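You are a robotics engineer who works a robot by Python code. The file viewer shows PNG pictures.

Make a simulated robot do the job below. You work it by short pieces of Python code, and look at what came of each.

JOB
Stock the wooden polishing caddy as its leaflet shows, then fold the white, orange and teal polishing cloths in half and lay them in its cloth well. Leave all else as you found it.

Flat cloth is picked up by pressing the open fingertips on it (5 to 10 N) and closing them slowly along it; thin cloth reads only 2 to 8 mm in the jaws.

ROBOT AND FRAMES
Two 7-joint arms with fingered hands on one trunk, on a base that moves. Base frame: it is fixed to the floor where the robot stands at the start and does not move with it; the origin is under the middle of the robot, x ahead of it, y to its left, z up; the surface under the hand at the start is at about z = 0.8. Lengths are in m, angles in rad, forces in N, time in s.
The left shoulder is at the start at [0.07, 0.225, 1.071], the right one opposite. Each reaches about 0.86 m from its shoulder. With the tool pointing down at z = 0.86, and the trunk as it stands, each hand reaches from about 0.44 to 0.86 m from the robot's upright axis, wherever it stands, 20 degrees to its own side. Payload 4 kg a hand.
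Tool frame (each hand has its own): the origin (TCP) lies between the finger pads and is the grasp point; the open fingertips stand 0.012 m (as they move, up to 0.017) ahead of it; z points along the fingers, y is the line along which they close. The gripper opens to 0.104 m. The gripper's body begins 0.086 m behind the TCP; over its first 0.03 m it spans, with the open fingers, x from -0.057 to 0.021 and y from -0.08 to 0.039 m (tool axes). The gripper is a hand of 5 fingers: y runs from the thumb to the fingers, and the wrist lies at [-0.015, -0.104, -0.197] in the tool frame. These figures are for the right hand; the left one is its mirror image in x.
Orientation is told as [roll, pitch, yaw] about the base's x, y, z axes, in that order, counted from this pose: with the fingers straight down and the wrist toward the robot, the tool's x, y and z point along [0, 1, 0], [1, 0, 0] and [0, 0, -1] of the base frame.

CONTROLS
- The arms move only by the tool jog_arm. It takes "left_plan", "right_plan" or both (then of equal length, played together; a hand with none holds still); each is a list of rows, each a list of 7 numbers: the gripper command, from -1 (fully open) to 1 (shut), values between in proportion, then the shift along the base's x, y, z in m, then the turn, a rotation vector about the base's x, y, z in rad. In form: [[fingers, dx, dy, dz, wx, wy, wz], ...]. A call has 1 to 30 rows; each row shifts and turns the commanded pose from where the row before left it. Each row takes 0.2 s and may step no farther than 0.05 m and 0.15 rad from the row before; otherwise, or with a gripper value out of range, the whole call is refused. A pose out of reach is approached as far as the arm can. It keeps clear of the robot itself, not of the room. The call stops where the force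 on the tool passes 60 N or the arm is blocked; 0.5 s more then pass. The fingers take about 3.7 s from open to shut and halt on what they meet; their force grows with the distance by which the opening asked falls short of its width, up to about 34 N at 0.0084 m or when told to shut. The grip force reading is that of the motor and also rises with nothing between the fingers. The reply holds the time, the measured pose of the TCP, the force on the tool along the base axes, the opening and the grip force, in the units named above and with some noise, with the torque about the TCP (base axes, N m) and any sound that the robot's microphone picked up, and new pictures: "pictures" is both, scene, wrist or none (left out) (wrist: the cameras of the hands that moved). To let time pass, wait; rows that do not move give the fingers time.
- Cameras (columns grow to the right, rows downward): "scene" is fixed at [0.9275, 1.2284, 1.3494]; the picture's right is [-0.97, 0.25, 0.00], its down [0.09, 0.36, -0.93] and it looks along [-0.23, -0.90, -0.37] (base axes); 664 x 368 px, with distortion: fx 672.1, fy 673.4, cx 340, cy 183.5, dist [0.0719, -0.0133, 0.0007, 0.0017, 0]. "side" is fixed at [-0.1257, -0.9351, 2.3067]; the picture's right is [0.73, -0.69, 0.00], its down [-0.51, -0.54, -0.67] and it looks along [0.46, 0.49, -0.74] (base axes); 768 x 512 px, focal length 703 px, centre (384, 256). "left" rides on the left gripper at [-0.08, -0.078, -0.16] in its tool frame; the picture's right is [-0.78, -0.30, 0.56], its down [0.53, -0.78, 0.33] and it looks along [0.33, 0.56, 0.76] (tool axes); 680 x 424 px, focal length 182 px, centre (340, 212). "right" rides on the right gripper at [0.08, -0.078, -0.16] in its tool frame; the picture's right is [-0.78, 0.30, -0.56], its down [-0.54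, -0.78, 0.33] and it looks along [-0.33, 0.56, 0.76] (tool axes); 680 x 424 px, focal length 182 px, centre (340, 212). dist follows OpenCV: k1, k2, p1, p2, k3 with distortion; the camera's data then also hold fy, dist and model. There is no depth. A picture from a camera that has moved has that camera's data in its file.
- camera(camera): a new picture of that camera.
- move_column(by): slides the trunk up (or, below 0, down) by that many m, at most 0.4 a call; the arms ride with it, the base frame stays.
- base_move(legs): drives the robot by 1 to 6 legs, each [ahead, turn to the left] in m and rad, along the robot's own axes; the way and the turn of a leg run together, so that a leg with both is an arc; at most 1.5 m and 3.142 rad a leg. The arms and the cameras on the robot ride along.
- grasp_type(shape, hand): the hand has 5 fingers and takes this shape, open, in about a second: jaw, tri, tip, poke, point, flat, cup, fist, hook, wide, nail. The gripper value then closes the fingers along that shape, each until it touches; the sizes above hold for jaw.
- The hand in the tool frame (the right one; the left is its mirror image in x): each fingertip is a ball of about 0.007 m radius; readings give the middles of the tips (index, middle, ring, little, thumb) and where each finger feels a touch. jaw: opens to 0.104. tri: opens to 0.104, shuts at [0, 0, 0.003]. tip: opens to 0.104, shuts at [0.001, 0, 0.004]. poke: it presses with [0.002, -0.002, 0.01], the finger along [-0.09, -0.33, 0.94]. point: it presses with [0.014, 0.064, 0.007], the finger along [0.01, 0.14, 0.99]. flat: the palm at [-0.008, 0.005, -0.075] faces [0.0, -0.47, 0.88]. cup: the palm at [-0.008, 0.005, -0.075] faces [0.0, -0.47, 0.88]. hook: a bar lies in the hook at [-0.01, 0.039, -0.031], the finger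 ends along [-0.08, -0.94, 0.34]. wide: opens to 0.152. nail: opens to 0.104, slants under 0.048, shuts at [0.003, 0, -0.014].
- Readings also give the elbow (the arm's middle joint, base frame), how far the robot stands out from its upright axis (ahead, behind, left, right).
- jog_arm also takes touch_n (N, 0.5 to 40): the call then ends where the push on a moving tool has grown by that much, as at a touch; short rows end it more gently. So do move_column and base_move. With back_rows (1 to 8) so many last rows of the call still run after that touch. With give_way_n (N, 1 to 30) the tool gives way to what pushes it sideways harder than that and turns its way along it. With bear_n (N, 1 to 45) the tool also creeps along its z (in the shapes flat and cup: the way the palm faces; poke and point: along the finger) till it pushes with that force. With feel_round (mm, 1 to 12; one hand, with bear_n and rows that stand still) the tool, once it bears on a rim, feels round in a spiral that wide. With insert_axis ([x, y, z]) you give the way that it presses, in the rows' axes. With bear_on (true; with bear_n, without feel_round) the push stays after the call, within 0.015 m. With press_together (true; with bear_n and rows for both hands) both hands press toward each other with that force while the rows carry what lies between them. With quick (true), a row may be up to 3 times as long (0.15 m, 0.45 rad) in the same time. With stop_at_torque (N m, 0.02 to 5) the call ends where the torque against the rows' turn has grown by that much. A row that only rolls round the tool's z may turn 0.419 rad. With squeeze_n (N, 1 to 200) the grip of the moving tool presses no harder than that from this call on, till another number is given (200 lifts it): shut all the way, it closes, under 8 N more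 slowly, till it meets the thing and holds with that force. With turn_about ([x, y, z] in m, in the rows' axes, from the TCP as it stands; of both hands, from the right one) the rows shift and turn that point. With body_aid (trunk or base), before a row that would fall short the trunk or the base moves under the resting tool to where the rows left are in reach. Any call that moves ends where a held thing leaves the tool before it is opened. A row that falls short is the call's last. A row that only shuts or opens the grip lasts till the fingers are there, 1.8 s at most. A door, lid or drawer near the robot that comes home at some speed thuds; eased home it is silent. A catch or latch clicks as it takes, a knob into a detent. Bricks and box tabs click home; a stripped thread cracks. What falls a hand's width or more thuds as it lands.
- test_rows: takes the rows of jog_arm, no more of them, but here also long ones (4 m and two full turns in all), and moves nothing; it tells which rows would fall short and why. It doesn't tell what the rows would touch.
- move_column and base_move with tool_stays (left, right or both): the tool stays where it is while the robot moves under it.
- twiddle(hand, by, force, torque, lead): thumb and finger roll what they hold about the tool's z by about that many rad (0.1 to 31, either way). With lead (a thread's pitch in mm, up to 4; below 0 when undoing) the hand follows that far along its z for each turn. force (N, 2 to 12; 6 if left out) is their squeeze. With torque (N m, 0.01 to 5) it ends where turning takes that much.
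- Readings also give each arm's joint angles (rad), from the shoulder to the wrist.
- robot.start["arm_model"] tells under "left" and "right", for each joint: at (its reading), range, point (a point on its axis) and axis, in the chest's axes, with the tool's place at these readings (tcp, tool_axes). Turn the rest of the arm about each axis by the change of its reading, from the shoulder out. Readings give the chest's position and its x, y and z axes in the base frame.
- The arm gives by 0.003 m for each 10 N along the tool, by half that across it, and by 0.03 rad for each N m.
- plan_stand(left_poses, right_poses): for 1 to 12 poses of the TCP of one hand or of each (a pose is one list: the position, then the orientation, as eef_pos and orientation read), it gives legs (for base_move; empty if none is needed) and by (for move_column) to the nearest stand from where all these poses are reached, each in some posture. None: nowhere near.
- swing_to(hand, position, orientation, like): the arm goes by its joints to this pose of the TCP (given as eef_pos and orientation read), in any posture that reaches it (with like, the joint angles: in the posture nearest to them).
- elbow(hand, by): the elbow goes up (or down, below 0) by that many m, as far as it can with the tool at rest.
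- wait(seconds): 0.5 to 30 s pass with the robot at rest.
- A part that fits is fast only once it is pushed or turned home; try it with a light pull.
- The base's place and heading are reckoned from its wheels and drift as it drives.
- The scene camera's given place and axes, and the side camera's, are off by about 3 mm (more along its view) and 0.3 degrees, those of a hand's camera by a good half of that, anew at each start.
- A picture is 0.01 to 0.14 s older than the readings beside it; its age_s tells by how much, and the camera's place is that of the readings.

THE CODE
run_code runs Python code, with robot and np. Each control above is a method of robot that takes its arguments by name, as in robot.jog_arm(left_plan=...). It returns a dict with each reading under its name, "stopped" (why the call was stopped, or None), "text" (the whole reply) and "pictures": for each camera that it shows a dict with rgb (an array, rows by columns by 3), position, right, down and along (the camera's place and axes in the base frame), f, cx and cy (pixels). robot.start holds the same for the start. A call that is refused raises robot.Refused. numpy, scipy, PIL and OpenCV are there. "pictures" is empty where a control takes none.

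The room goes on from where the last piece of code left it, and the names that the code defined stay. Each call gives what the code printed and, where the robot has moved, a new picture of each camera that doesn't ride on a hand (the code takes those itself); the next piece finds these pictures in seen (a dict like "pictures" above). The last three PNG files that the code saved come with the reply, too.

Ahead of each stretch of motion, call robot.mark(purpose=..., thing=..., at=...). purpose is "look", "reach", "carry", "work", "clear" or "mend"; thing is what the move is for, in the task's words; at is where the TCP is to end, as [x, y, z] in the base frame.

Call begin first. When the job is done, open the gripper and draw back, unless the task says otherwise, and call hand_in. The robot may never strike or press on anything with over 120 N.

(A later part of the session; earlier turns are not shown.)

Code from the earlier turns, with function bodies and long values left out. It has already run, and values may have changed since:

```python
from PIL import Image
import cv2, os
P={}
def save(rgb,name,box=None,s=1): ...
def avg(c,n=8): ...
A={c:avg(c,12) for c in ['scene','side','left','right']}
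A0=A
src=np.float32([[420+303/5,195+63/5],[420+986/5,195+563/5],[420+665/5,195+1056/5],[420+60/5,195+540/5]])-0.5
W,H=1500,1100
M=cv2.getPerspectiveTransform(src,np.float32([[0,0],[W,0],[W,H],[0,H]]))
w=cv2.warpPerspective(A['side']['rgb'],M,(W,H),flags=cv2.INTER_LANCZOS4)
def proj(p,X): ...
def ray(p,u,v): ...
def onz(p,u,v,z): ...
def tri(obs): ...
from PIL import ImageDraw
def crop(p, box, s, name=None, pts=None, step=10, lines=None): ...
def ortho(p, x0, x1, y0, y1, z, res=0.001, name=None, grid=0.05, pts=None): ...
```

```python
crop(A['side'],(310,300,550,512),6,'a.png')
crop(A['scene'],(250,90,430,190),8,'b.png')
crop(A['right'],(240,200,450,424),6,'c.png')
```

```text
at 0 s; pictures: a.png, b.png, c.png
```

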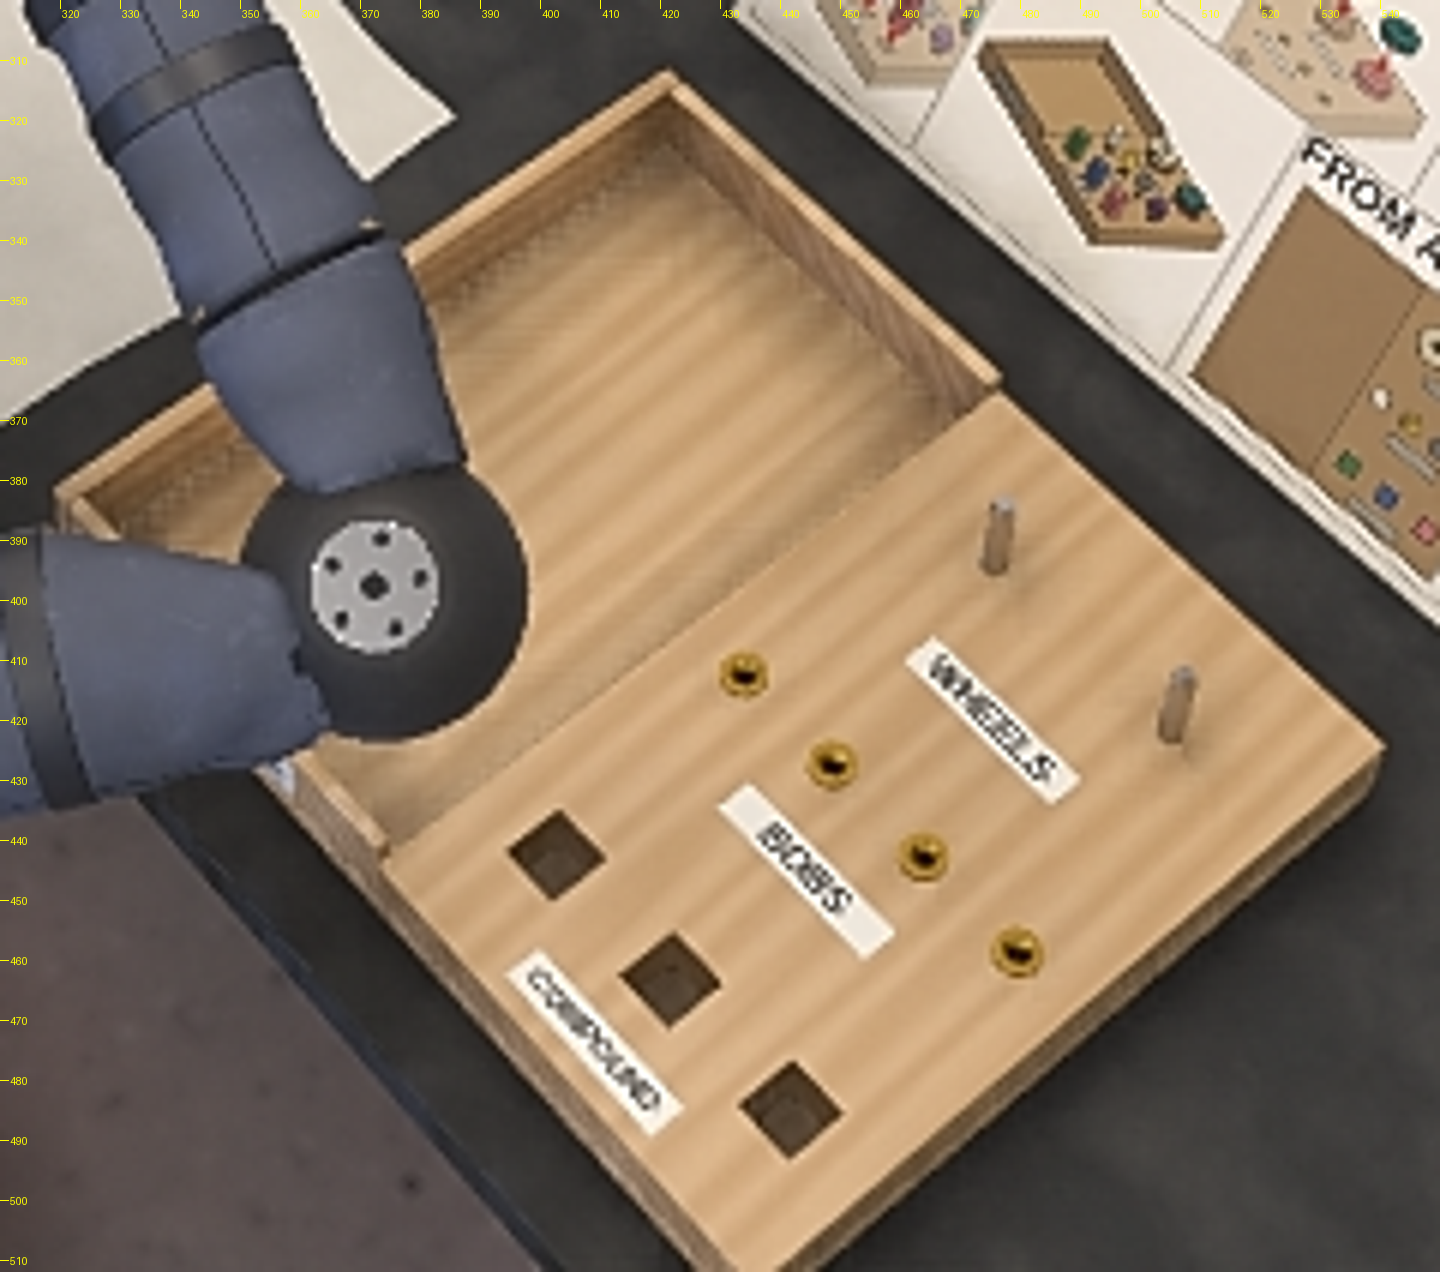

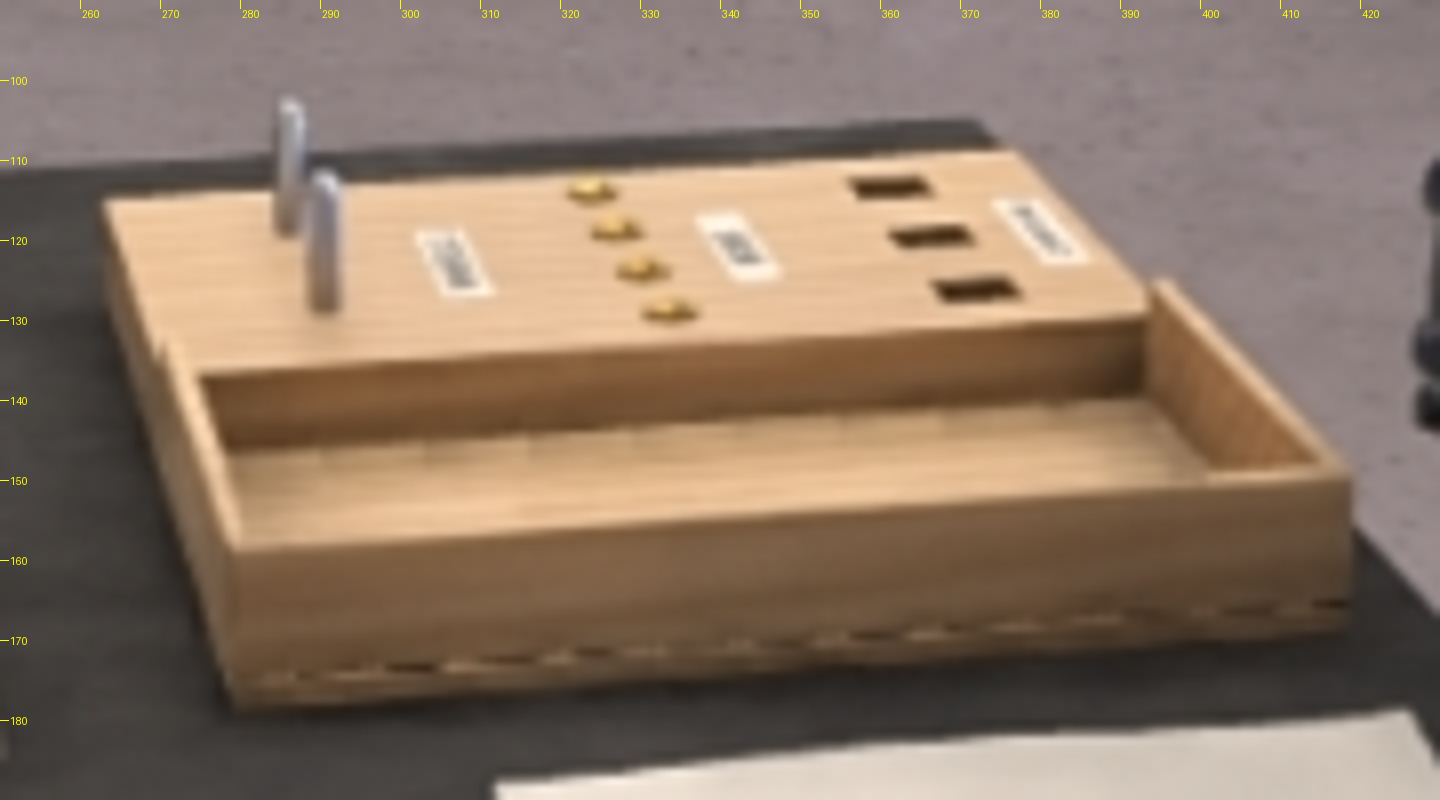

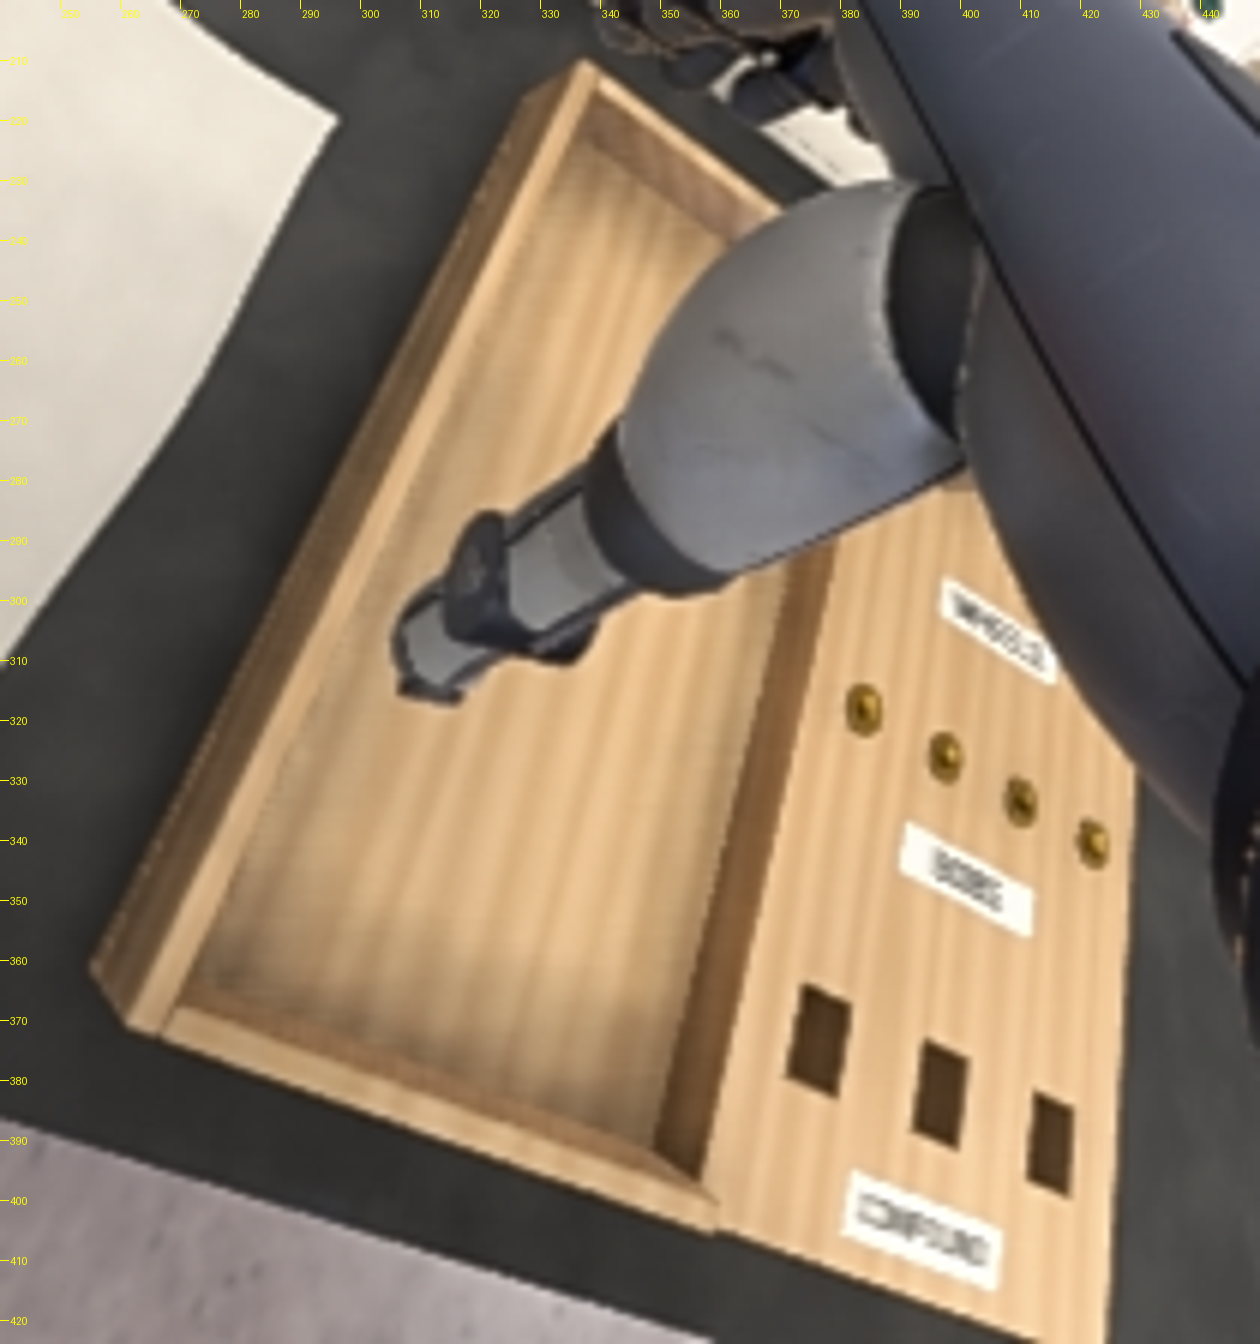

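```python
crop(A['side'],(180,140,470,380),5,'a.png')
crop(A['left'],(300,0,680,340),4,'b.png')
crop(A['right'],(0,0,360,360),4,'c.png')
```

```text
at 0 s; pictures: a.png, b.png, c.png
```

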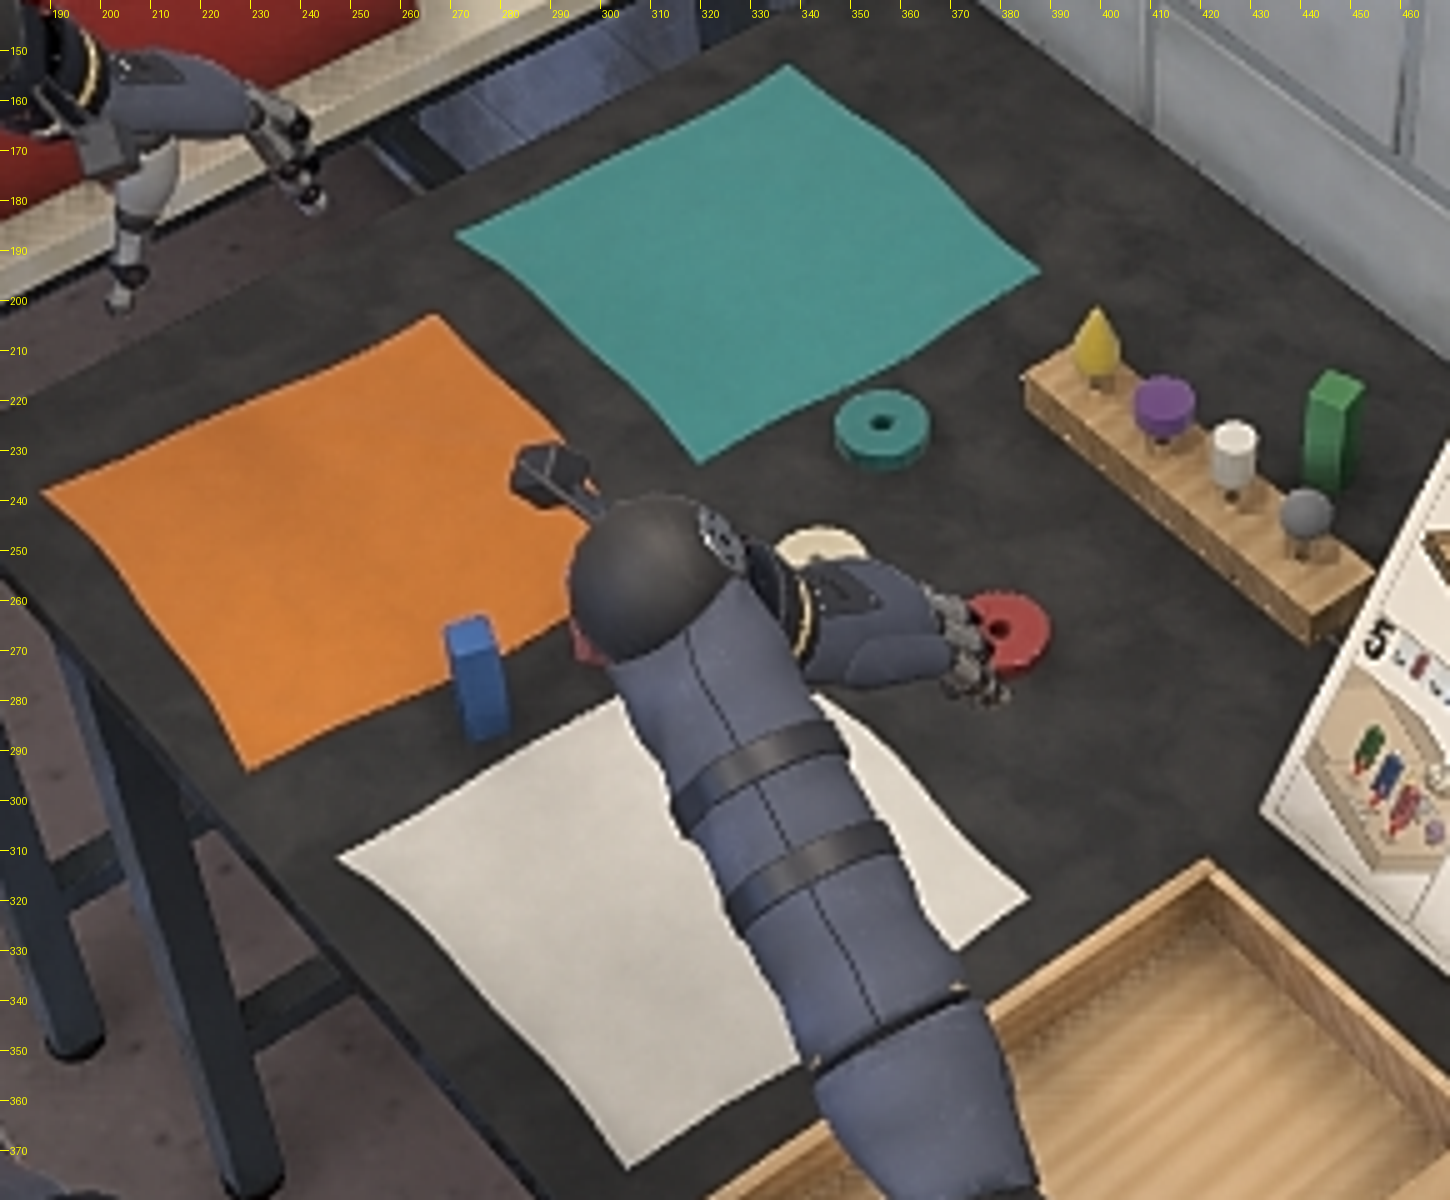

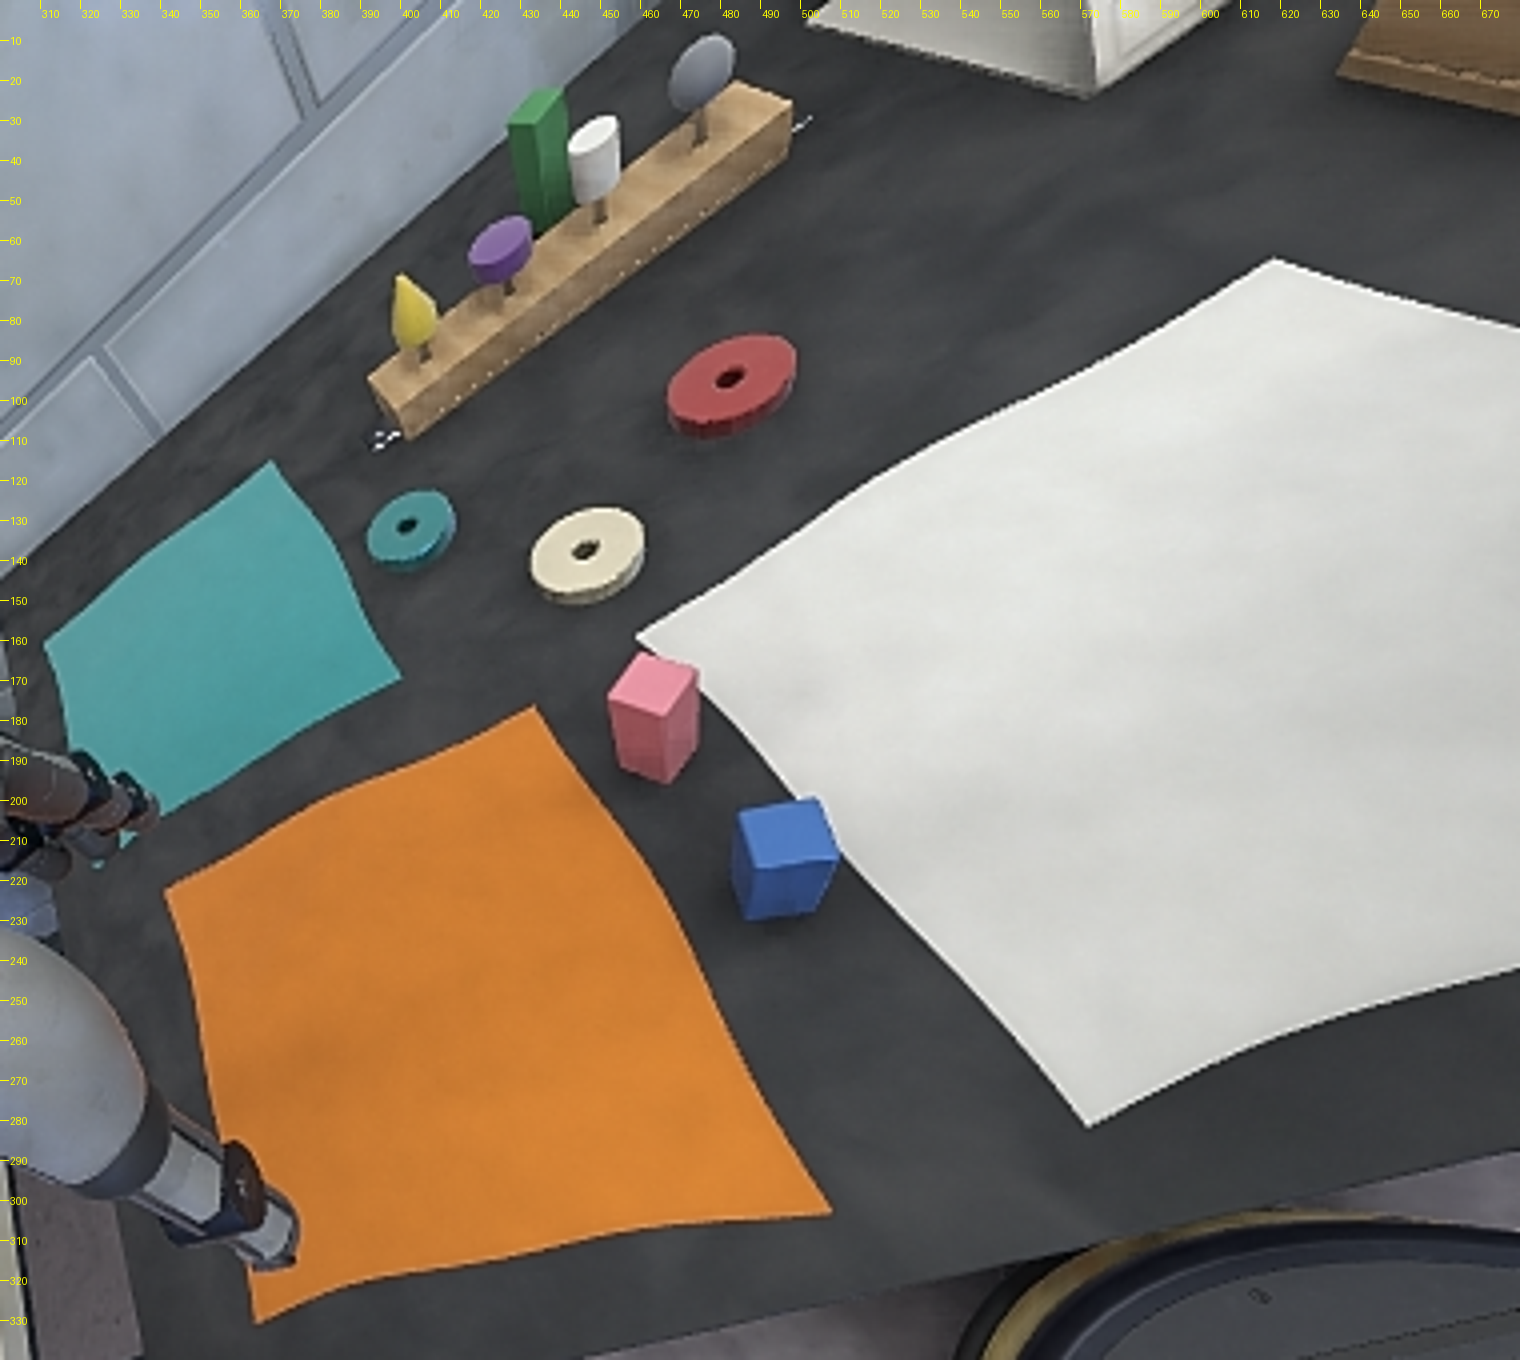

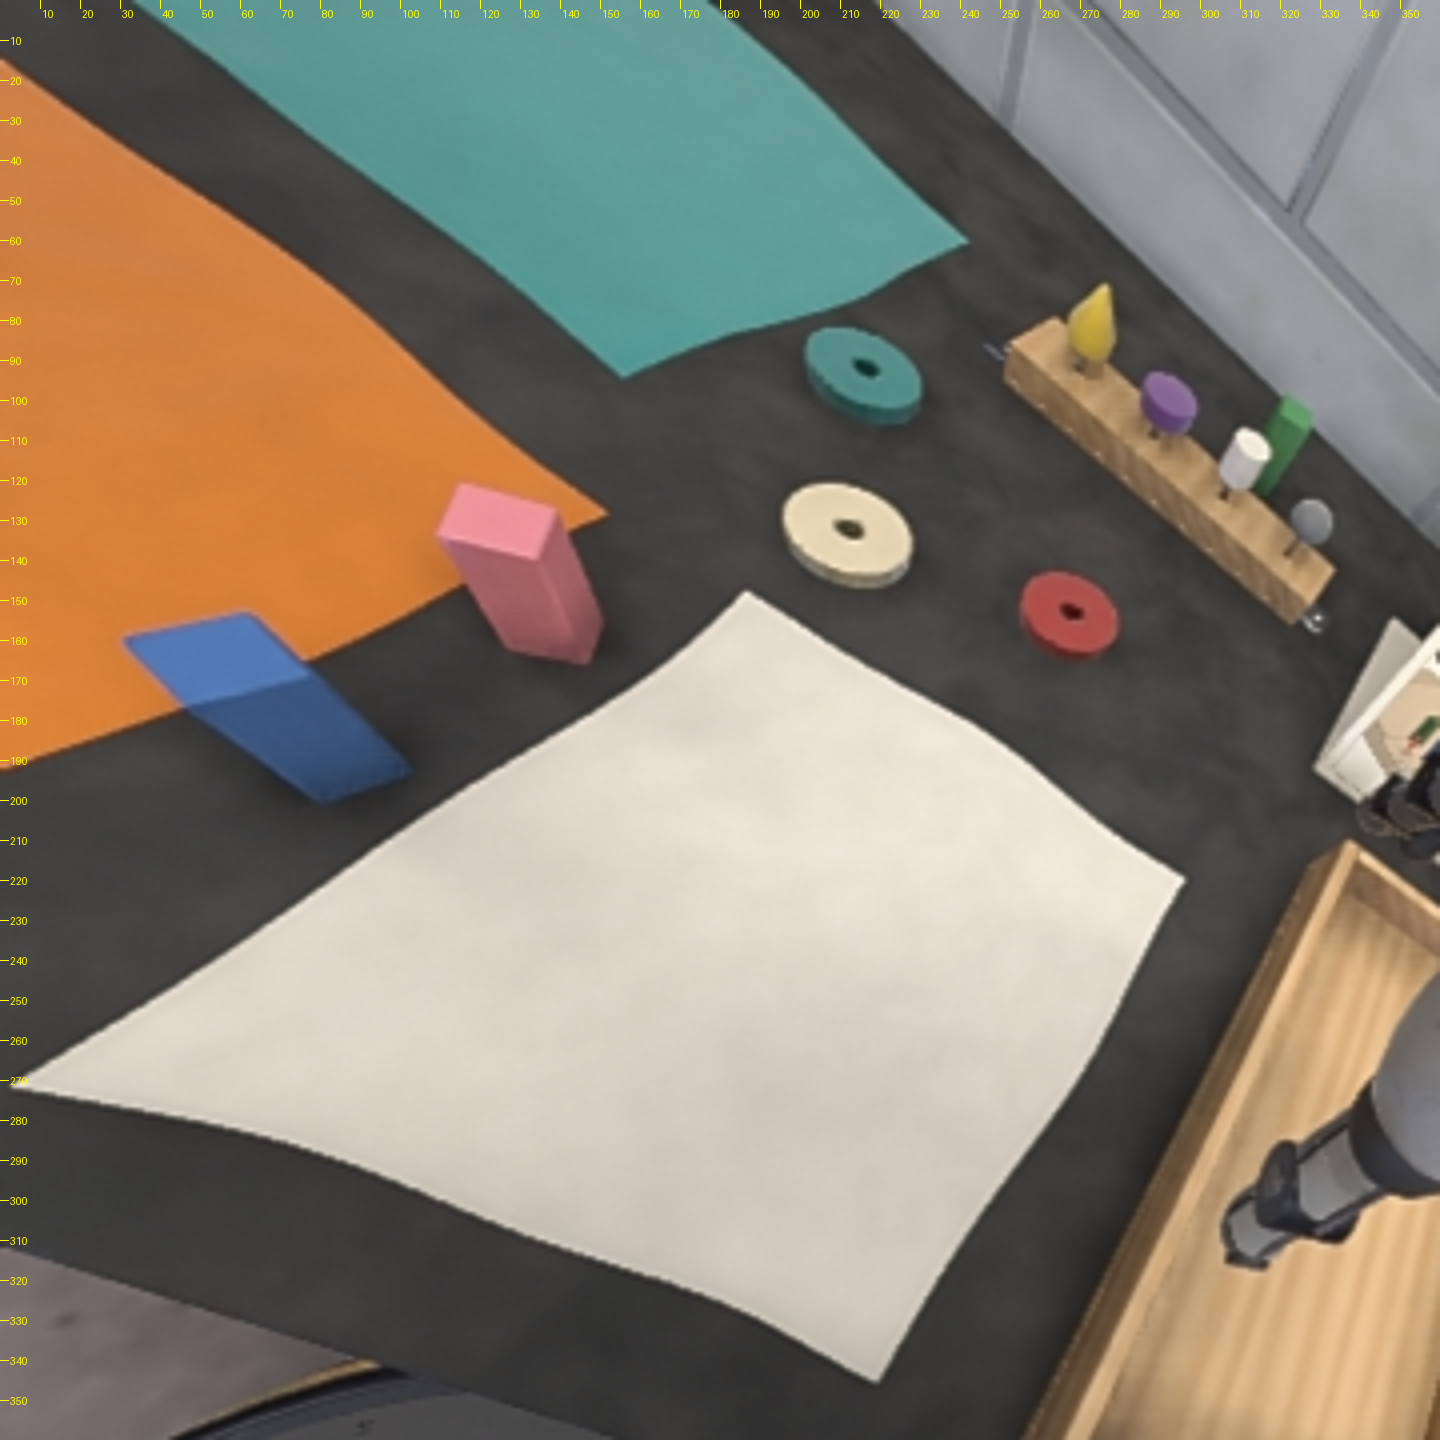

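```python
crop(A['scene'],(120,165,350,300),6,'a.png')
crop(A['scene'],(300,165,560,345),6,'b.png')
crop(A['scene'],(110,25,260,200),7,'c.png')
```

```text
at 0 s; pictures: a.png, b.png, c.png
```

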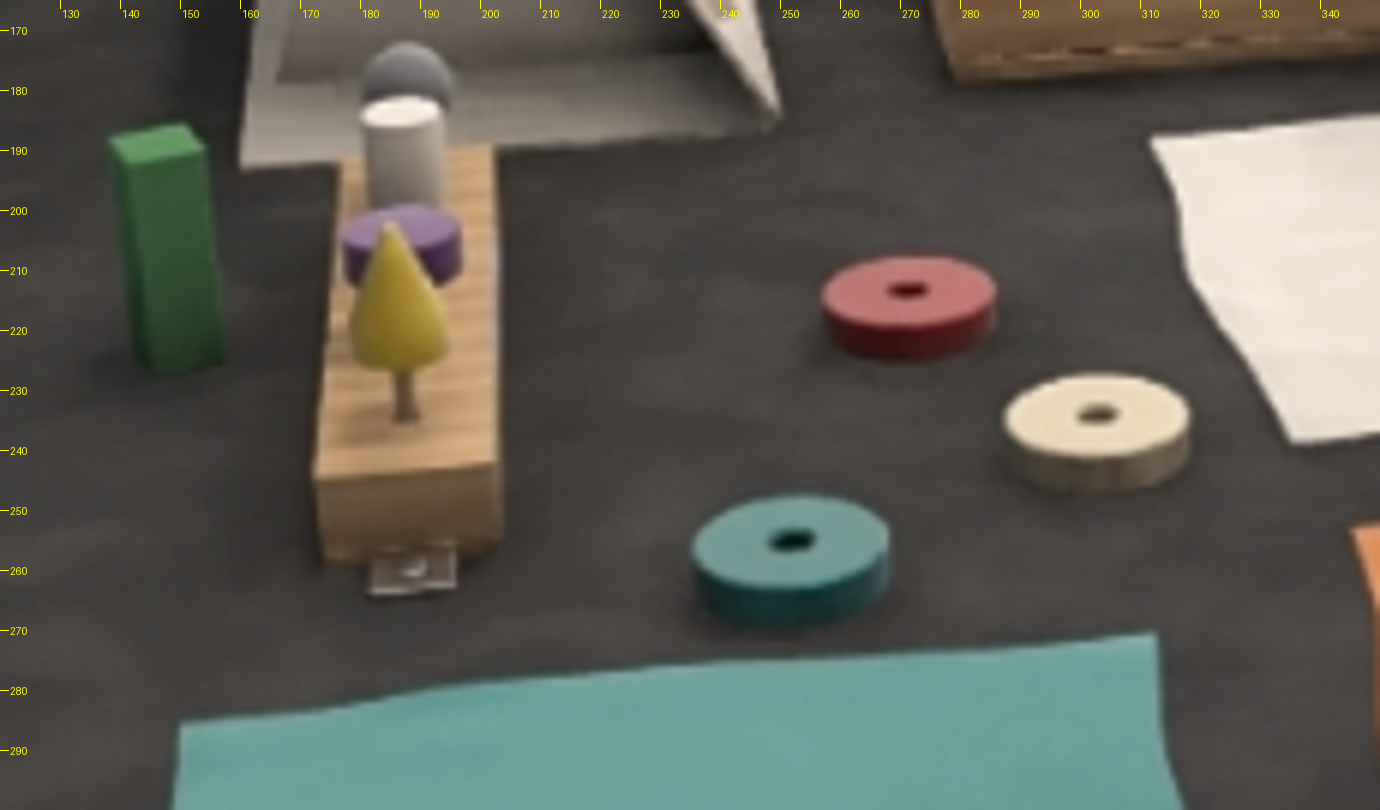

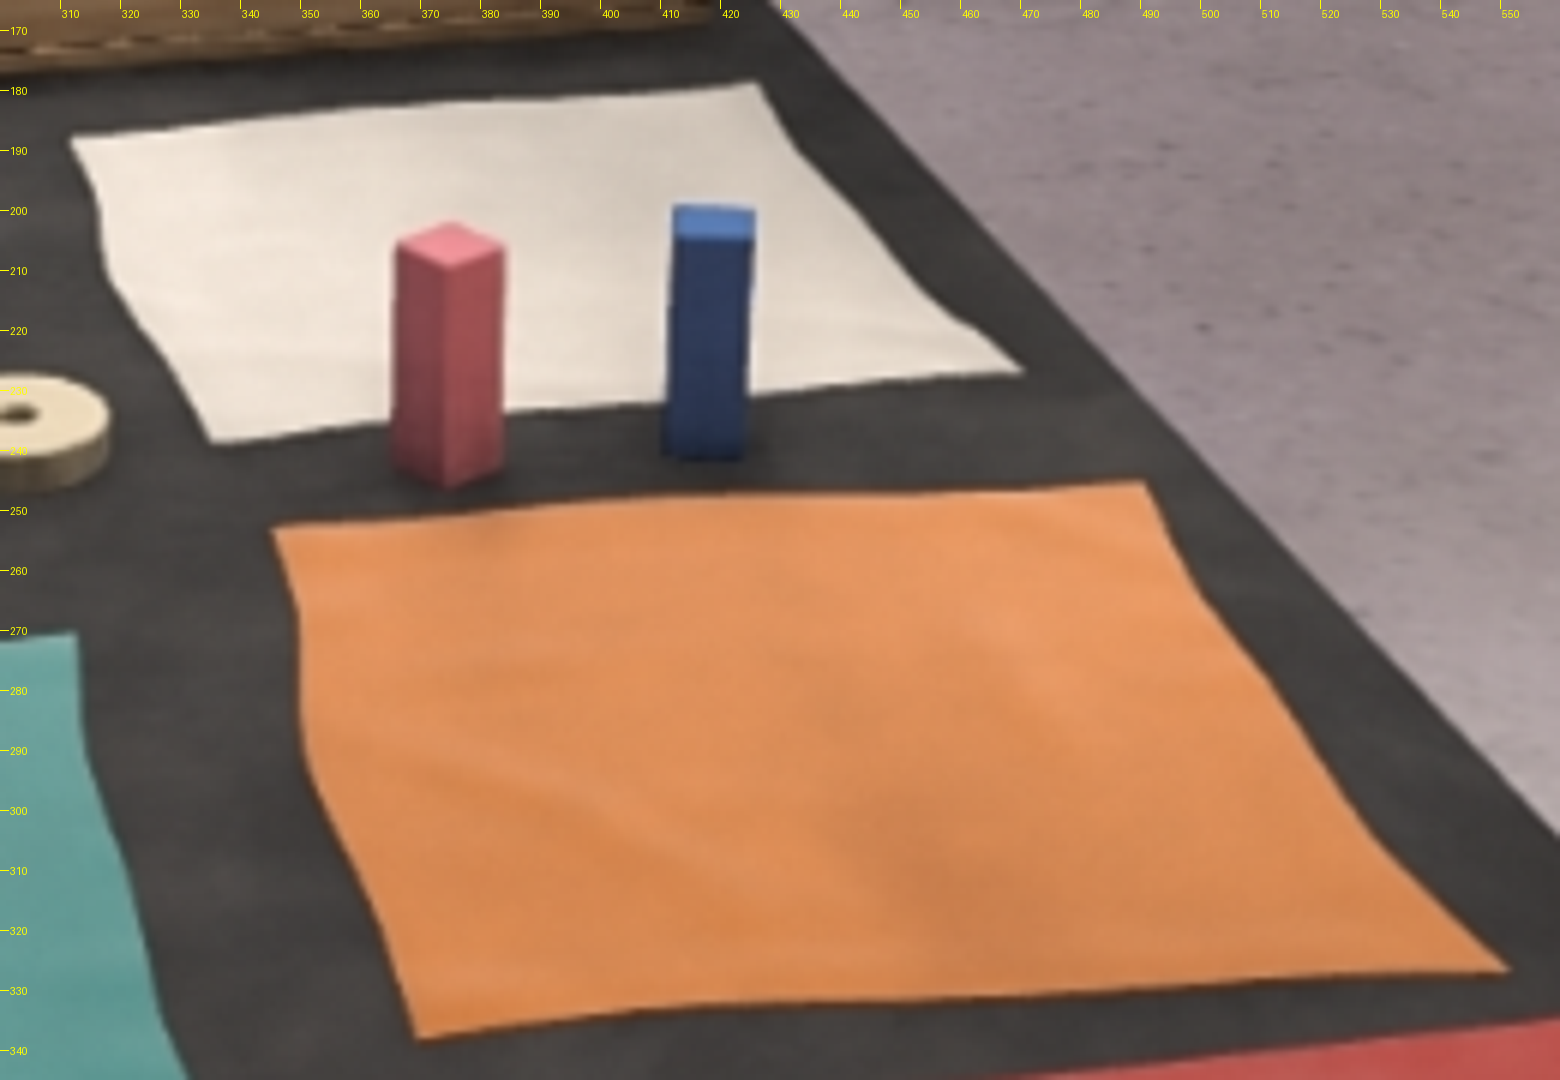

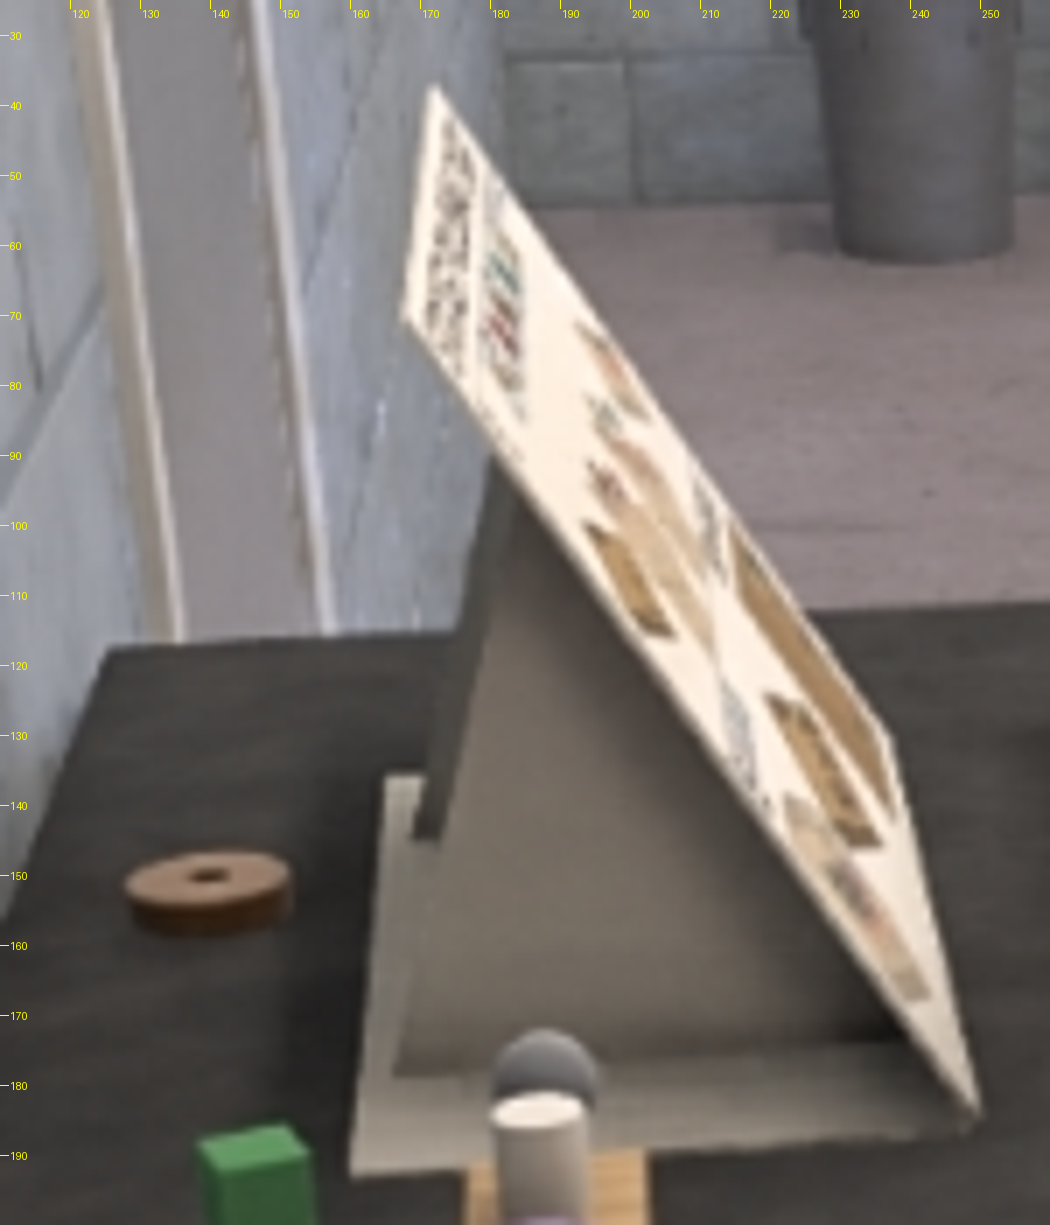

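```python
from scipy.optimize import least_squares
from scipy.spatial.transform import Rotation as Rot
OBS=[]  # (picture key, point name, u, v)
def add(cam,o,s,d):
    for k,(x,y) in d.items(): OBS.append((cam,k,o[0]+x/s,o[1]+y/s))
add('side',(310,300),6,dict(wFR=(457,117),cFL=(669,68),cNL=(54,489),cFR=(1386,746),p1b=(995,566),p2b=(1173,735),p1t=(1002,501),p2t=(1183,673),b1=(744,675),b2=(832,764),b3=(923,857),b4=(1017,952),s1=(557,855),s2=(670,979),s3=(791,1110),lW=(993,720),lB=(806,871),lC=(594,1043)))
add('scene',(250,90),8,dict(cFL=(236,550),cNL=(1352,476),cFR=(103,201),p1b=(325,308),p1t=(325,172),p2b=(289,233),p2t=(289,98),b1=(669,310),b2=(642,268),b3=(616,228),b4=(591,189),s1=(977,290),s2=(931,236),s3=(890,187),lW=(454,263),lB=(738,247),lC=(1040,231)))
add('right',(240,200),6,dict(cFL=(583,58),cNL=(125,1025),b1=(863,709),b2=(944,756),b3=(1020,802),b4=(1093,843),s1=(819,1040),s2=(941,1094),s3=(1051,1144),lW=(998,631),lB=(967,878),lC=(921,1229)))
add('side',(180,140),5,dict(tFL=(787,64),tFR=(1042,271),tNR=(699,465),oFL=(436,313),oNL=(40,492),oNR=(248,771),wNL=(335,857),wNR=(628,1169),teal=(882,423),red=(999,629),blue=(470,636),green=(1336,388),yel=(1097,306),grey=(1306,514),white=(1235,437),purple=(1164,399)))
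add('left',(300,0),4,dict(tFL=(43,643),tFR=(272,459),tNR=(402,678),oFL=(164,890),oFR=(535,704),oNR=(833,1213),oNL=(256,1325),wFL=(635,636),wFR=(1275,258),wNL=(1088,1128),teal=(407,525),cream=(586,550),red=(730,377),pink=(653,683),blue=(787,832),green=(537,107),yel=(400,275),grey=(702,73),white=(593,135),purple=(500,241)))
add('right',(0,0),4,dict(tFR=(970,241),tNR=(623,378),oFR=(610,514),wFL=(746,590),wFR=(1187,880),wNR=(878,1384),wNL=(7,1086),teal=(866,368),cream=(849,528),red=(1072,611),pink=(498,520),blue=(216,658),green=(1295,411),yel=(1106,284),grey=(1312,521),white=(1251,445),purple=(1170,398)))
add('scene',(120,165),6,dict(tFR=(179,722),tNR=(1157,632),wFR=(1150,137),wFL=(1290,444),teal=(792,540),cream=(1098,414),red=(908,290),green=(157,143),yel=(389,221),white=(402,112),purple=(402,229),grey=(407,87)))
add('scene',(300,165),6,dict(wNR=(758,81),wNL=(1026,372),oFR=(272,528),oNR=(1144,481),oNL=(1512,970),oFL=(416,1040),pink=(451,244),blue=(714,221)))
add('scene',(110,25),7,dict(LTL=(401,317),LTR=(433,84)))
add('side',(420,195),5,dict(LTL=(303,63),LTR=(986,563)))
add('right',(320,90),7,dict(LTL=(634,62),LTR=(1264,804)))
def corr(p,c):
    R=Rot.from_rotvec(c[3:6]).as_matrix(); B=np.stack([p['right'],p['down'],p['along']],1)
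    u,_,vt=np.linalg.svd(B); B=u@vt
    q=dict(p); q['position']=p['position']+B@c[:3]; B2=B@R
    q['right'],q['down'],q['along']=B2[:,0],B2[:,1],B2[:,2]; return q
cams=['scene','side','left','right']
names=sorted(set(o[1] for o in OBS))
X0={n:tri([(A0[c],(u,v)) for c,k,u,v in OBS if k==n])[0] for n in names}
groups=[[n for n in names if n[0] in 'wot' and n[1:] in('FL','FR','NL','NR')],['s1','s2','s3','lW','lB','lC','cFR','p1b','p2b'],['b1','b2','b3','b4'],['teal','red','cream'],['pink','blue','green'],['p1t','p2t']]
def res(x,off=0):
    C={c:corr(A0[c],x[6*i:6*i+6]) for i,c in enumerate(cams)}
    X=dict(zip(names,x[24:].reshape(-1,3))); r=[]
    for c,k,u,v in OBS: r+=list((proj(C[c],X[k])[0]-[u+off,v+off])/0.35)
    for i,c in enumerate(cams):
        s=1 if i<2 else 0.6
        r+=list(x[6*i:6*i+3]/(np.array([.002,.002,.004])*s))+list(x[6*i+3:6*i+6]/(0.004*s))
    for g in groups:
        z=np.array([X[n][2] for n in g]); r+=list((z-z.mean())/0.0005)
    return np.array(r)
for off in (-0.5,0):
    s=least_squares(res,np.r_[np.zeros(24),np.concatenate([X0[n] for n in names])],args=(off,),loss='soft_l1',x_scale=0.001)
    print(off,s.cost); print(np.round(s.x[:24].reshape(4,6)*1000,1))
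CC={c:s.x[6*i:6*i+6] for i,c in enumerate(cams)}
X=dict(zip(names,s.x[24:].reshape(-1,3)))
for n in names: print(n,np.round(X[n],4))
r=res(s.x)[:2*len(OBS)].reshape(-1,2)*.35
print(r.std(),[(o[:2],np.round(e,1)) for o,e in zip(OBS,r) if np.abs(e).max()>0.7])
```

```text
-0.5 26.119942656557
[[-1.7 -0.7  2.8  1.8 -1.1  1.4]
 [-0.2  0.9 -0.9 -1.9 -1.2 -2. ]
 [-0.1  0.8  1.7 -4.6  0.6 -3.4]
 [ 0.3 -0.3 -0.9  0.1 -0.5  1.2]]
0 24.503145332405225
[[-1.5 -0.8  3.9  2.8 -1.7  2.2]
 [-0.   0.6 -1.9 -1.8 -1.8 -1.1]
 [-0.1  0.4  1.1 -2.6  0.1 -2.9]
 [-0.1 -0.1 -0.7  0.2 -0.4  1.5]]
LTL [ 0.9279 -0.1733  1.0651]
LTR [ 0.9086 -0.5935  1.0652]
b1 [ 0.5229 -0.4162  0.8413]
b2 [ 0.52   -0.4658  0.8413]
b3 [ 0.5167 -0.5158  0.8412]
b4 [ 0.5139 -0.5657  0.8413]
blue [0.5107 0.1743 0.8744]
cFL [ 0.7061 -0.1924  0.8509]
cFR [ 0.6813 -0.606   0.8391]
cNL [ 0.3776 -0.1726  0.8508]
cream [0.7164 0.1278 0.8138]
green [ 0.9878 -0.0177  0.8745]
grey [ 0.9095 -0.0692  0.8666]
lB [ 0.4814 -0.4887  0.8393]
lC [ 0.3754 -0.4821  0.839 ]
lW [ 0.5792 -0.4948  0.8393]
oFL [0.6887 0.4561 0.8016]
oFR [0.6552 0.1975 0.8018]
oNL [0.4268 0.4929 0.8019]
oNR [0.3944 0.2351 0.802 ]
p1b [ 0.631  -0.4504  0.8395]
p1t [ 0.6301 -0.4485  0.8868]
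p2b [ 0.6255 -0.5469  0.8392]
p2t [ 0.6239 -0.5453  0.8867]
pink [0.5924 0.17   0.8743]
purple [0.9164 0.0503 0.865 ]
red [0.7577 0.0198 0.8138]
s1 [ 0.417  -0.4199  0.8393]
s2 [ 0.4131 -0.4845  0.8394]
s3 [ 0.409  -0.5497  0.8393]
tFL [1.0016 0.4864 0.8019]
tFR [0.9872 0.2259 0.802 ]
tNR [0.7238 0.2447 0.8017]
teal [0.8178 0.1866 0.8138]
wFL [0.6586 0.1391 0.8019]
wFR [ 0.6473 -0.1218  0.8016]
wNL [0.3945 0.1532 0.8017]
wNR [ 0.384  -0.1079  0.8022]
white [ 0.9127 -0.009   0.8808]
yel [0.9206 0.1109 0.893 ]
0.15581975985213184 [(('scene', 'cFL'), array([-0.9, -0.2]))]
at 0 s; pictures: none, as the robot has not moved
```

```python
C0={c:corr(A0[c],CC[c]) for c in cams}
def cz(c,o,s,xy,z): return np.round(onz(C0[c],o[0]+xy[0]/s,o[1]+xy[1]/s,z),4)
print('brown',cz('scene',(110,25),7,(209,875),0.8138))
print('wall', cz('scene',(110,25),7,(106,648),0.8), cz('scene',(110,25),7,(3,918),0.8))
print('stand base',[cz('scene',(110,25),7,q,0.802) for q in [(350,1174),(386,775),(980,1120),(392,1077),(413,838)]])
print('stand side',[cz('side',(420,195),5,q,0.802) for q in [(908,836),(665,1056),(60,540)]])
for nm,c,o,s,pts in [('pink','left',(300,0),4,[(641,652),(699,668),(663,714),(608,696)]),('pink','right',(0,0),4,[(459,484),(557,508),(538,559),(436,534)]),
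   ('blue','left',(300,0),4,[(738,812),(817,797),(840,858),(755,869)]),('blue','right',(0,0),4,[(121,638),(250,611),(311,677),(186,707)]),
   ('green','scene',(120,165),6,[(108,137),(186,123),(206,148),(128,164)]),('green','side',(180,140),5,[(1327,370),(1364,381),(1349,405),(1309,394)])]:
    Q=np.array([cz(c,o,s,q,0.8745) for q in pts]); E=np.roll(Q,-1,0)-Q
    print(nm,Q.mean(0),np.round(np.linalg.norm(E,axis=1),4),np.round(np.degrees(np.arctan2(E[:,1],E[:,0]))%90,1))
for pts in [[(558,808),(607,856),(553,901),(507,852)],[(675,931),(722,982),(668,1027),(618,975)],[(793,1060),(844,1112),(790,1160),(738,1105)]]:
    Q=np.array([cz('side',(310,300),6,q,0.8393) for q in pts]); E=np.roll(Q,-1,0)-Q
    print(Q.mean(0),np.round(np.linalg.norm(E,axis=1),4),np.round(np.degrees(np.arctan2(E[:,1],E[:,0]))%90,1))
ortho(C0['side'],0.33,0.75,-0.65,-0.15,0.8393,0.0004,'a.png')
ortho(C0['right'],0.66,0.87,-0.03,0.24,0.8138,0.00025,'b.png',grid=0.02)
ortho(C0['side'],0.2,1.2,-1.0,0.7,0.8,0.0011,'c.png')
```

```text
brown [ 1.0131 -0.4507  0.8138]
wall [ 1.0623 -0.8192  0.8   ] [ 1.0847 -0.4623  0.8   ]
stand base [array([ 0.9684, -0.1767,  0.802 ]), array([ 0.951 , -0.5971,  0.802 ]), array([ 0.7755, -0.1722,  0.802 ]), array([ 0.9545, -0.2591,  0.802 ]), array([ 0.9426, -0.5135,  0.802 ])]
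stand side [array([ 0.9516, -0.5943,  0.802 ]), array([ 0.7613, -0.5874,  0.802 ]), array([ 0.7759, -0.1673,  0.802 ])]
pink [0.59255 0.17005 0.8745 ] [0.0235 0.0236 0.0232 0.0235] [26.6 24.5 26.3 25.1]
pink [0.5924   0.169475 0.8745  ] [0.0242 0.0239 0.0243 0.0227] [28.7 26.9 25.8 26.5]
blue [0.5107 0.1748 0.8745] [0.0235 0.0244 0.0241 0.0236] [68.6 68.4 66.5 67. ]
blue [0.510825 0.173675 0.8745  ] [0.0238 0.0247 0.0238 0.0241] [68.6 67.4 67.2 67.6]
green [ 0.98795 -0.01785  0.8745 ] [0.0244 0.0246 0.0246 0.026 ] [14.7 14.6 18.  14.3]
green [ 0.988975 -0.017725  0.8745  ] [0.0226 0.0218 0.0242 0.0227] [23.2 19.8 25.  16.1]
[ 0.417525 -0.419425  0.8393  ] [0.0268 0.0276 0.0261 0.0267] [89.1 88.1 87.1 89.6]
[ 0.413425 -0.484225  0.8393  ] [0.0262 0.0269 0.027  0.0279] [86.1 87.  88.1 85.3]
[ 0.409425 -0.549375  0.8393  ] [0.0262 0.0272 0.0271 0.027 ] [88.  87.9 87.5 86. ]
at 0 s; pictures: a.png, b.png, c.png
```

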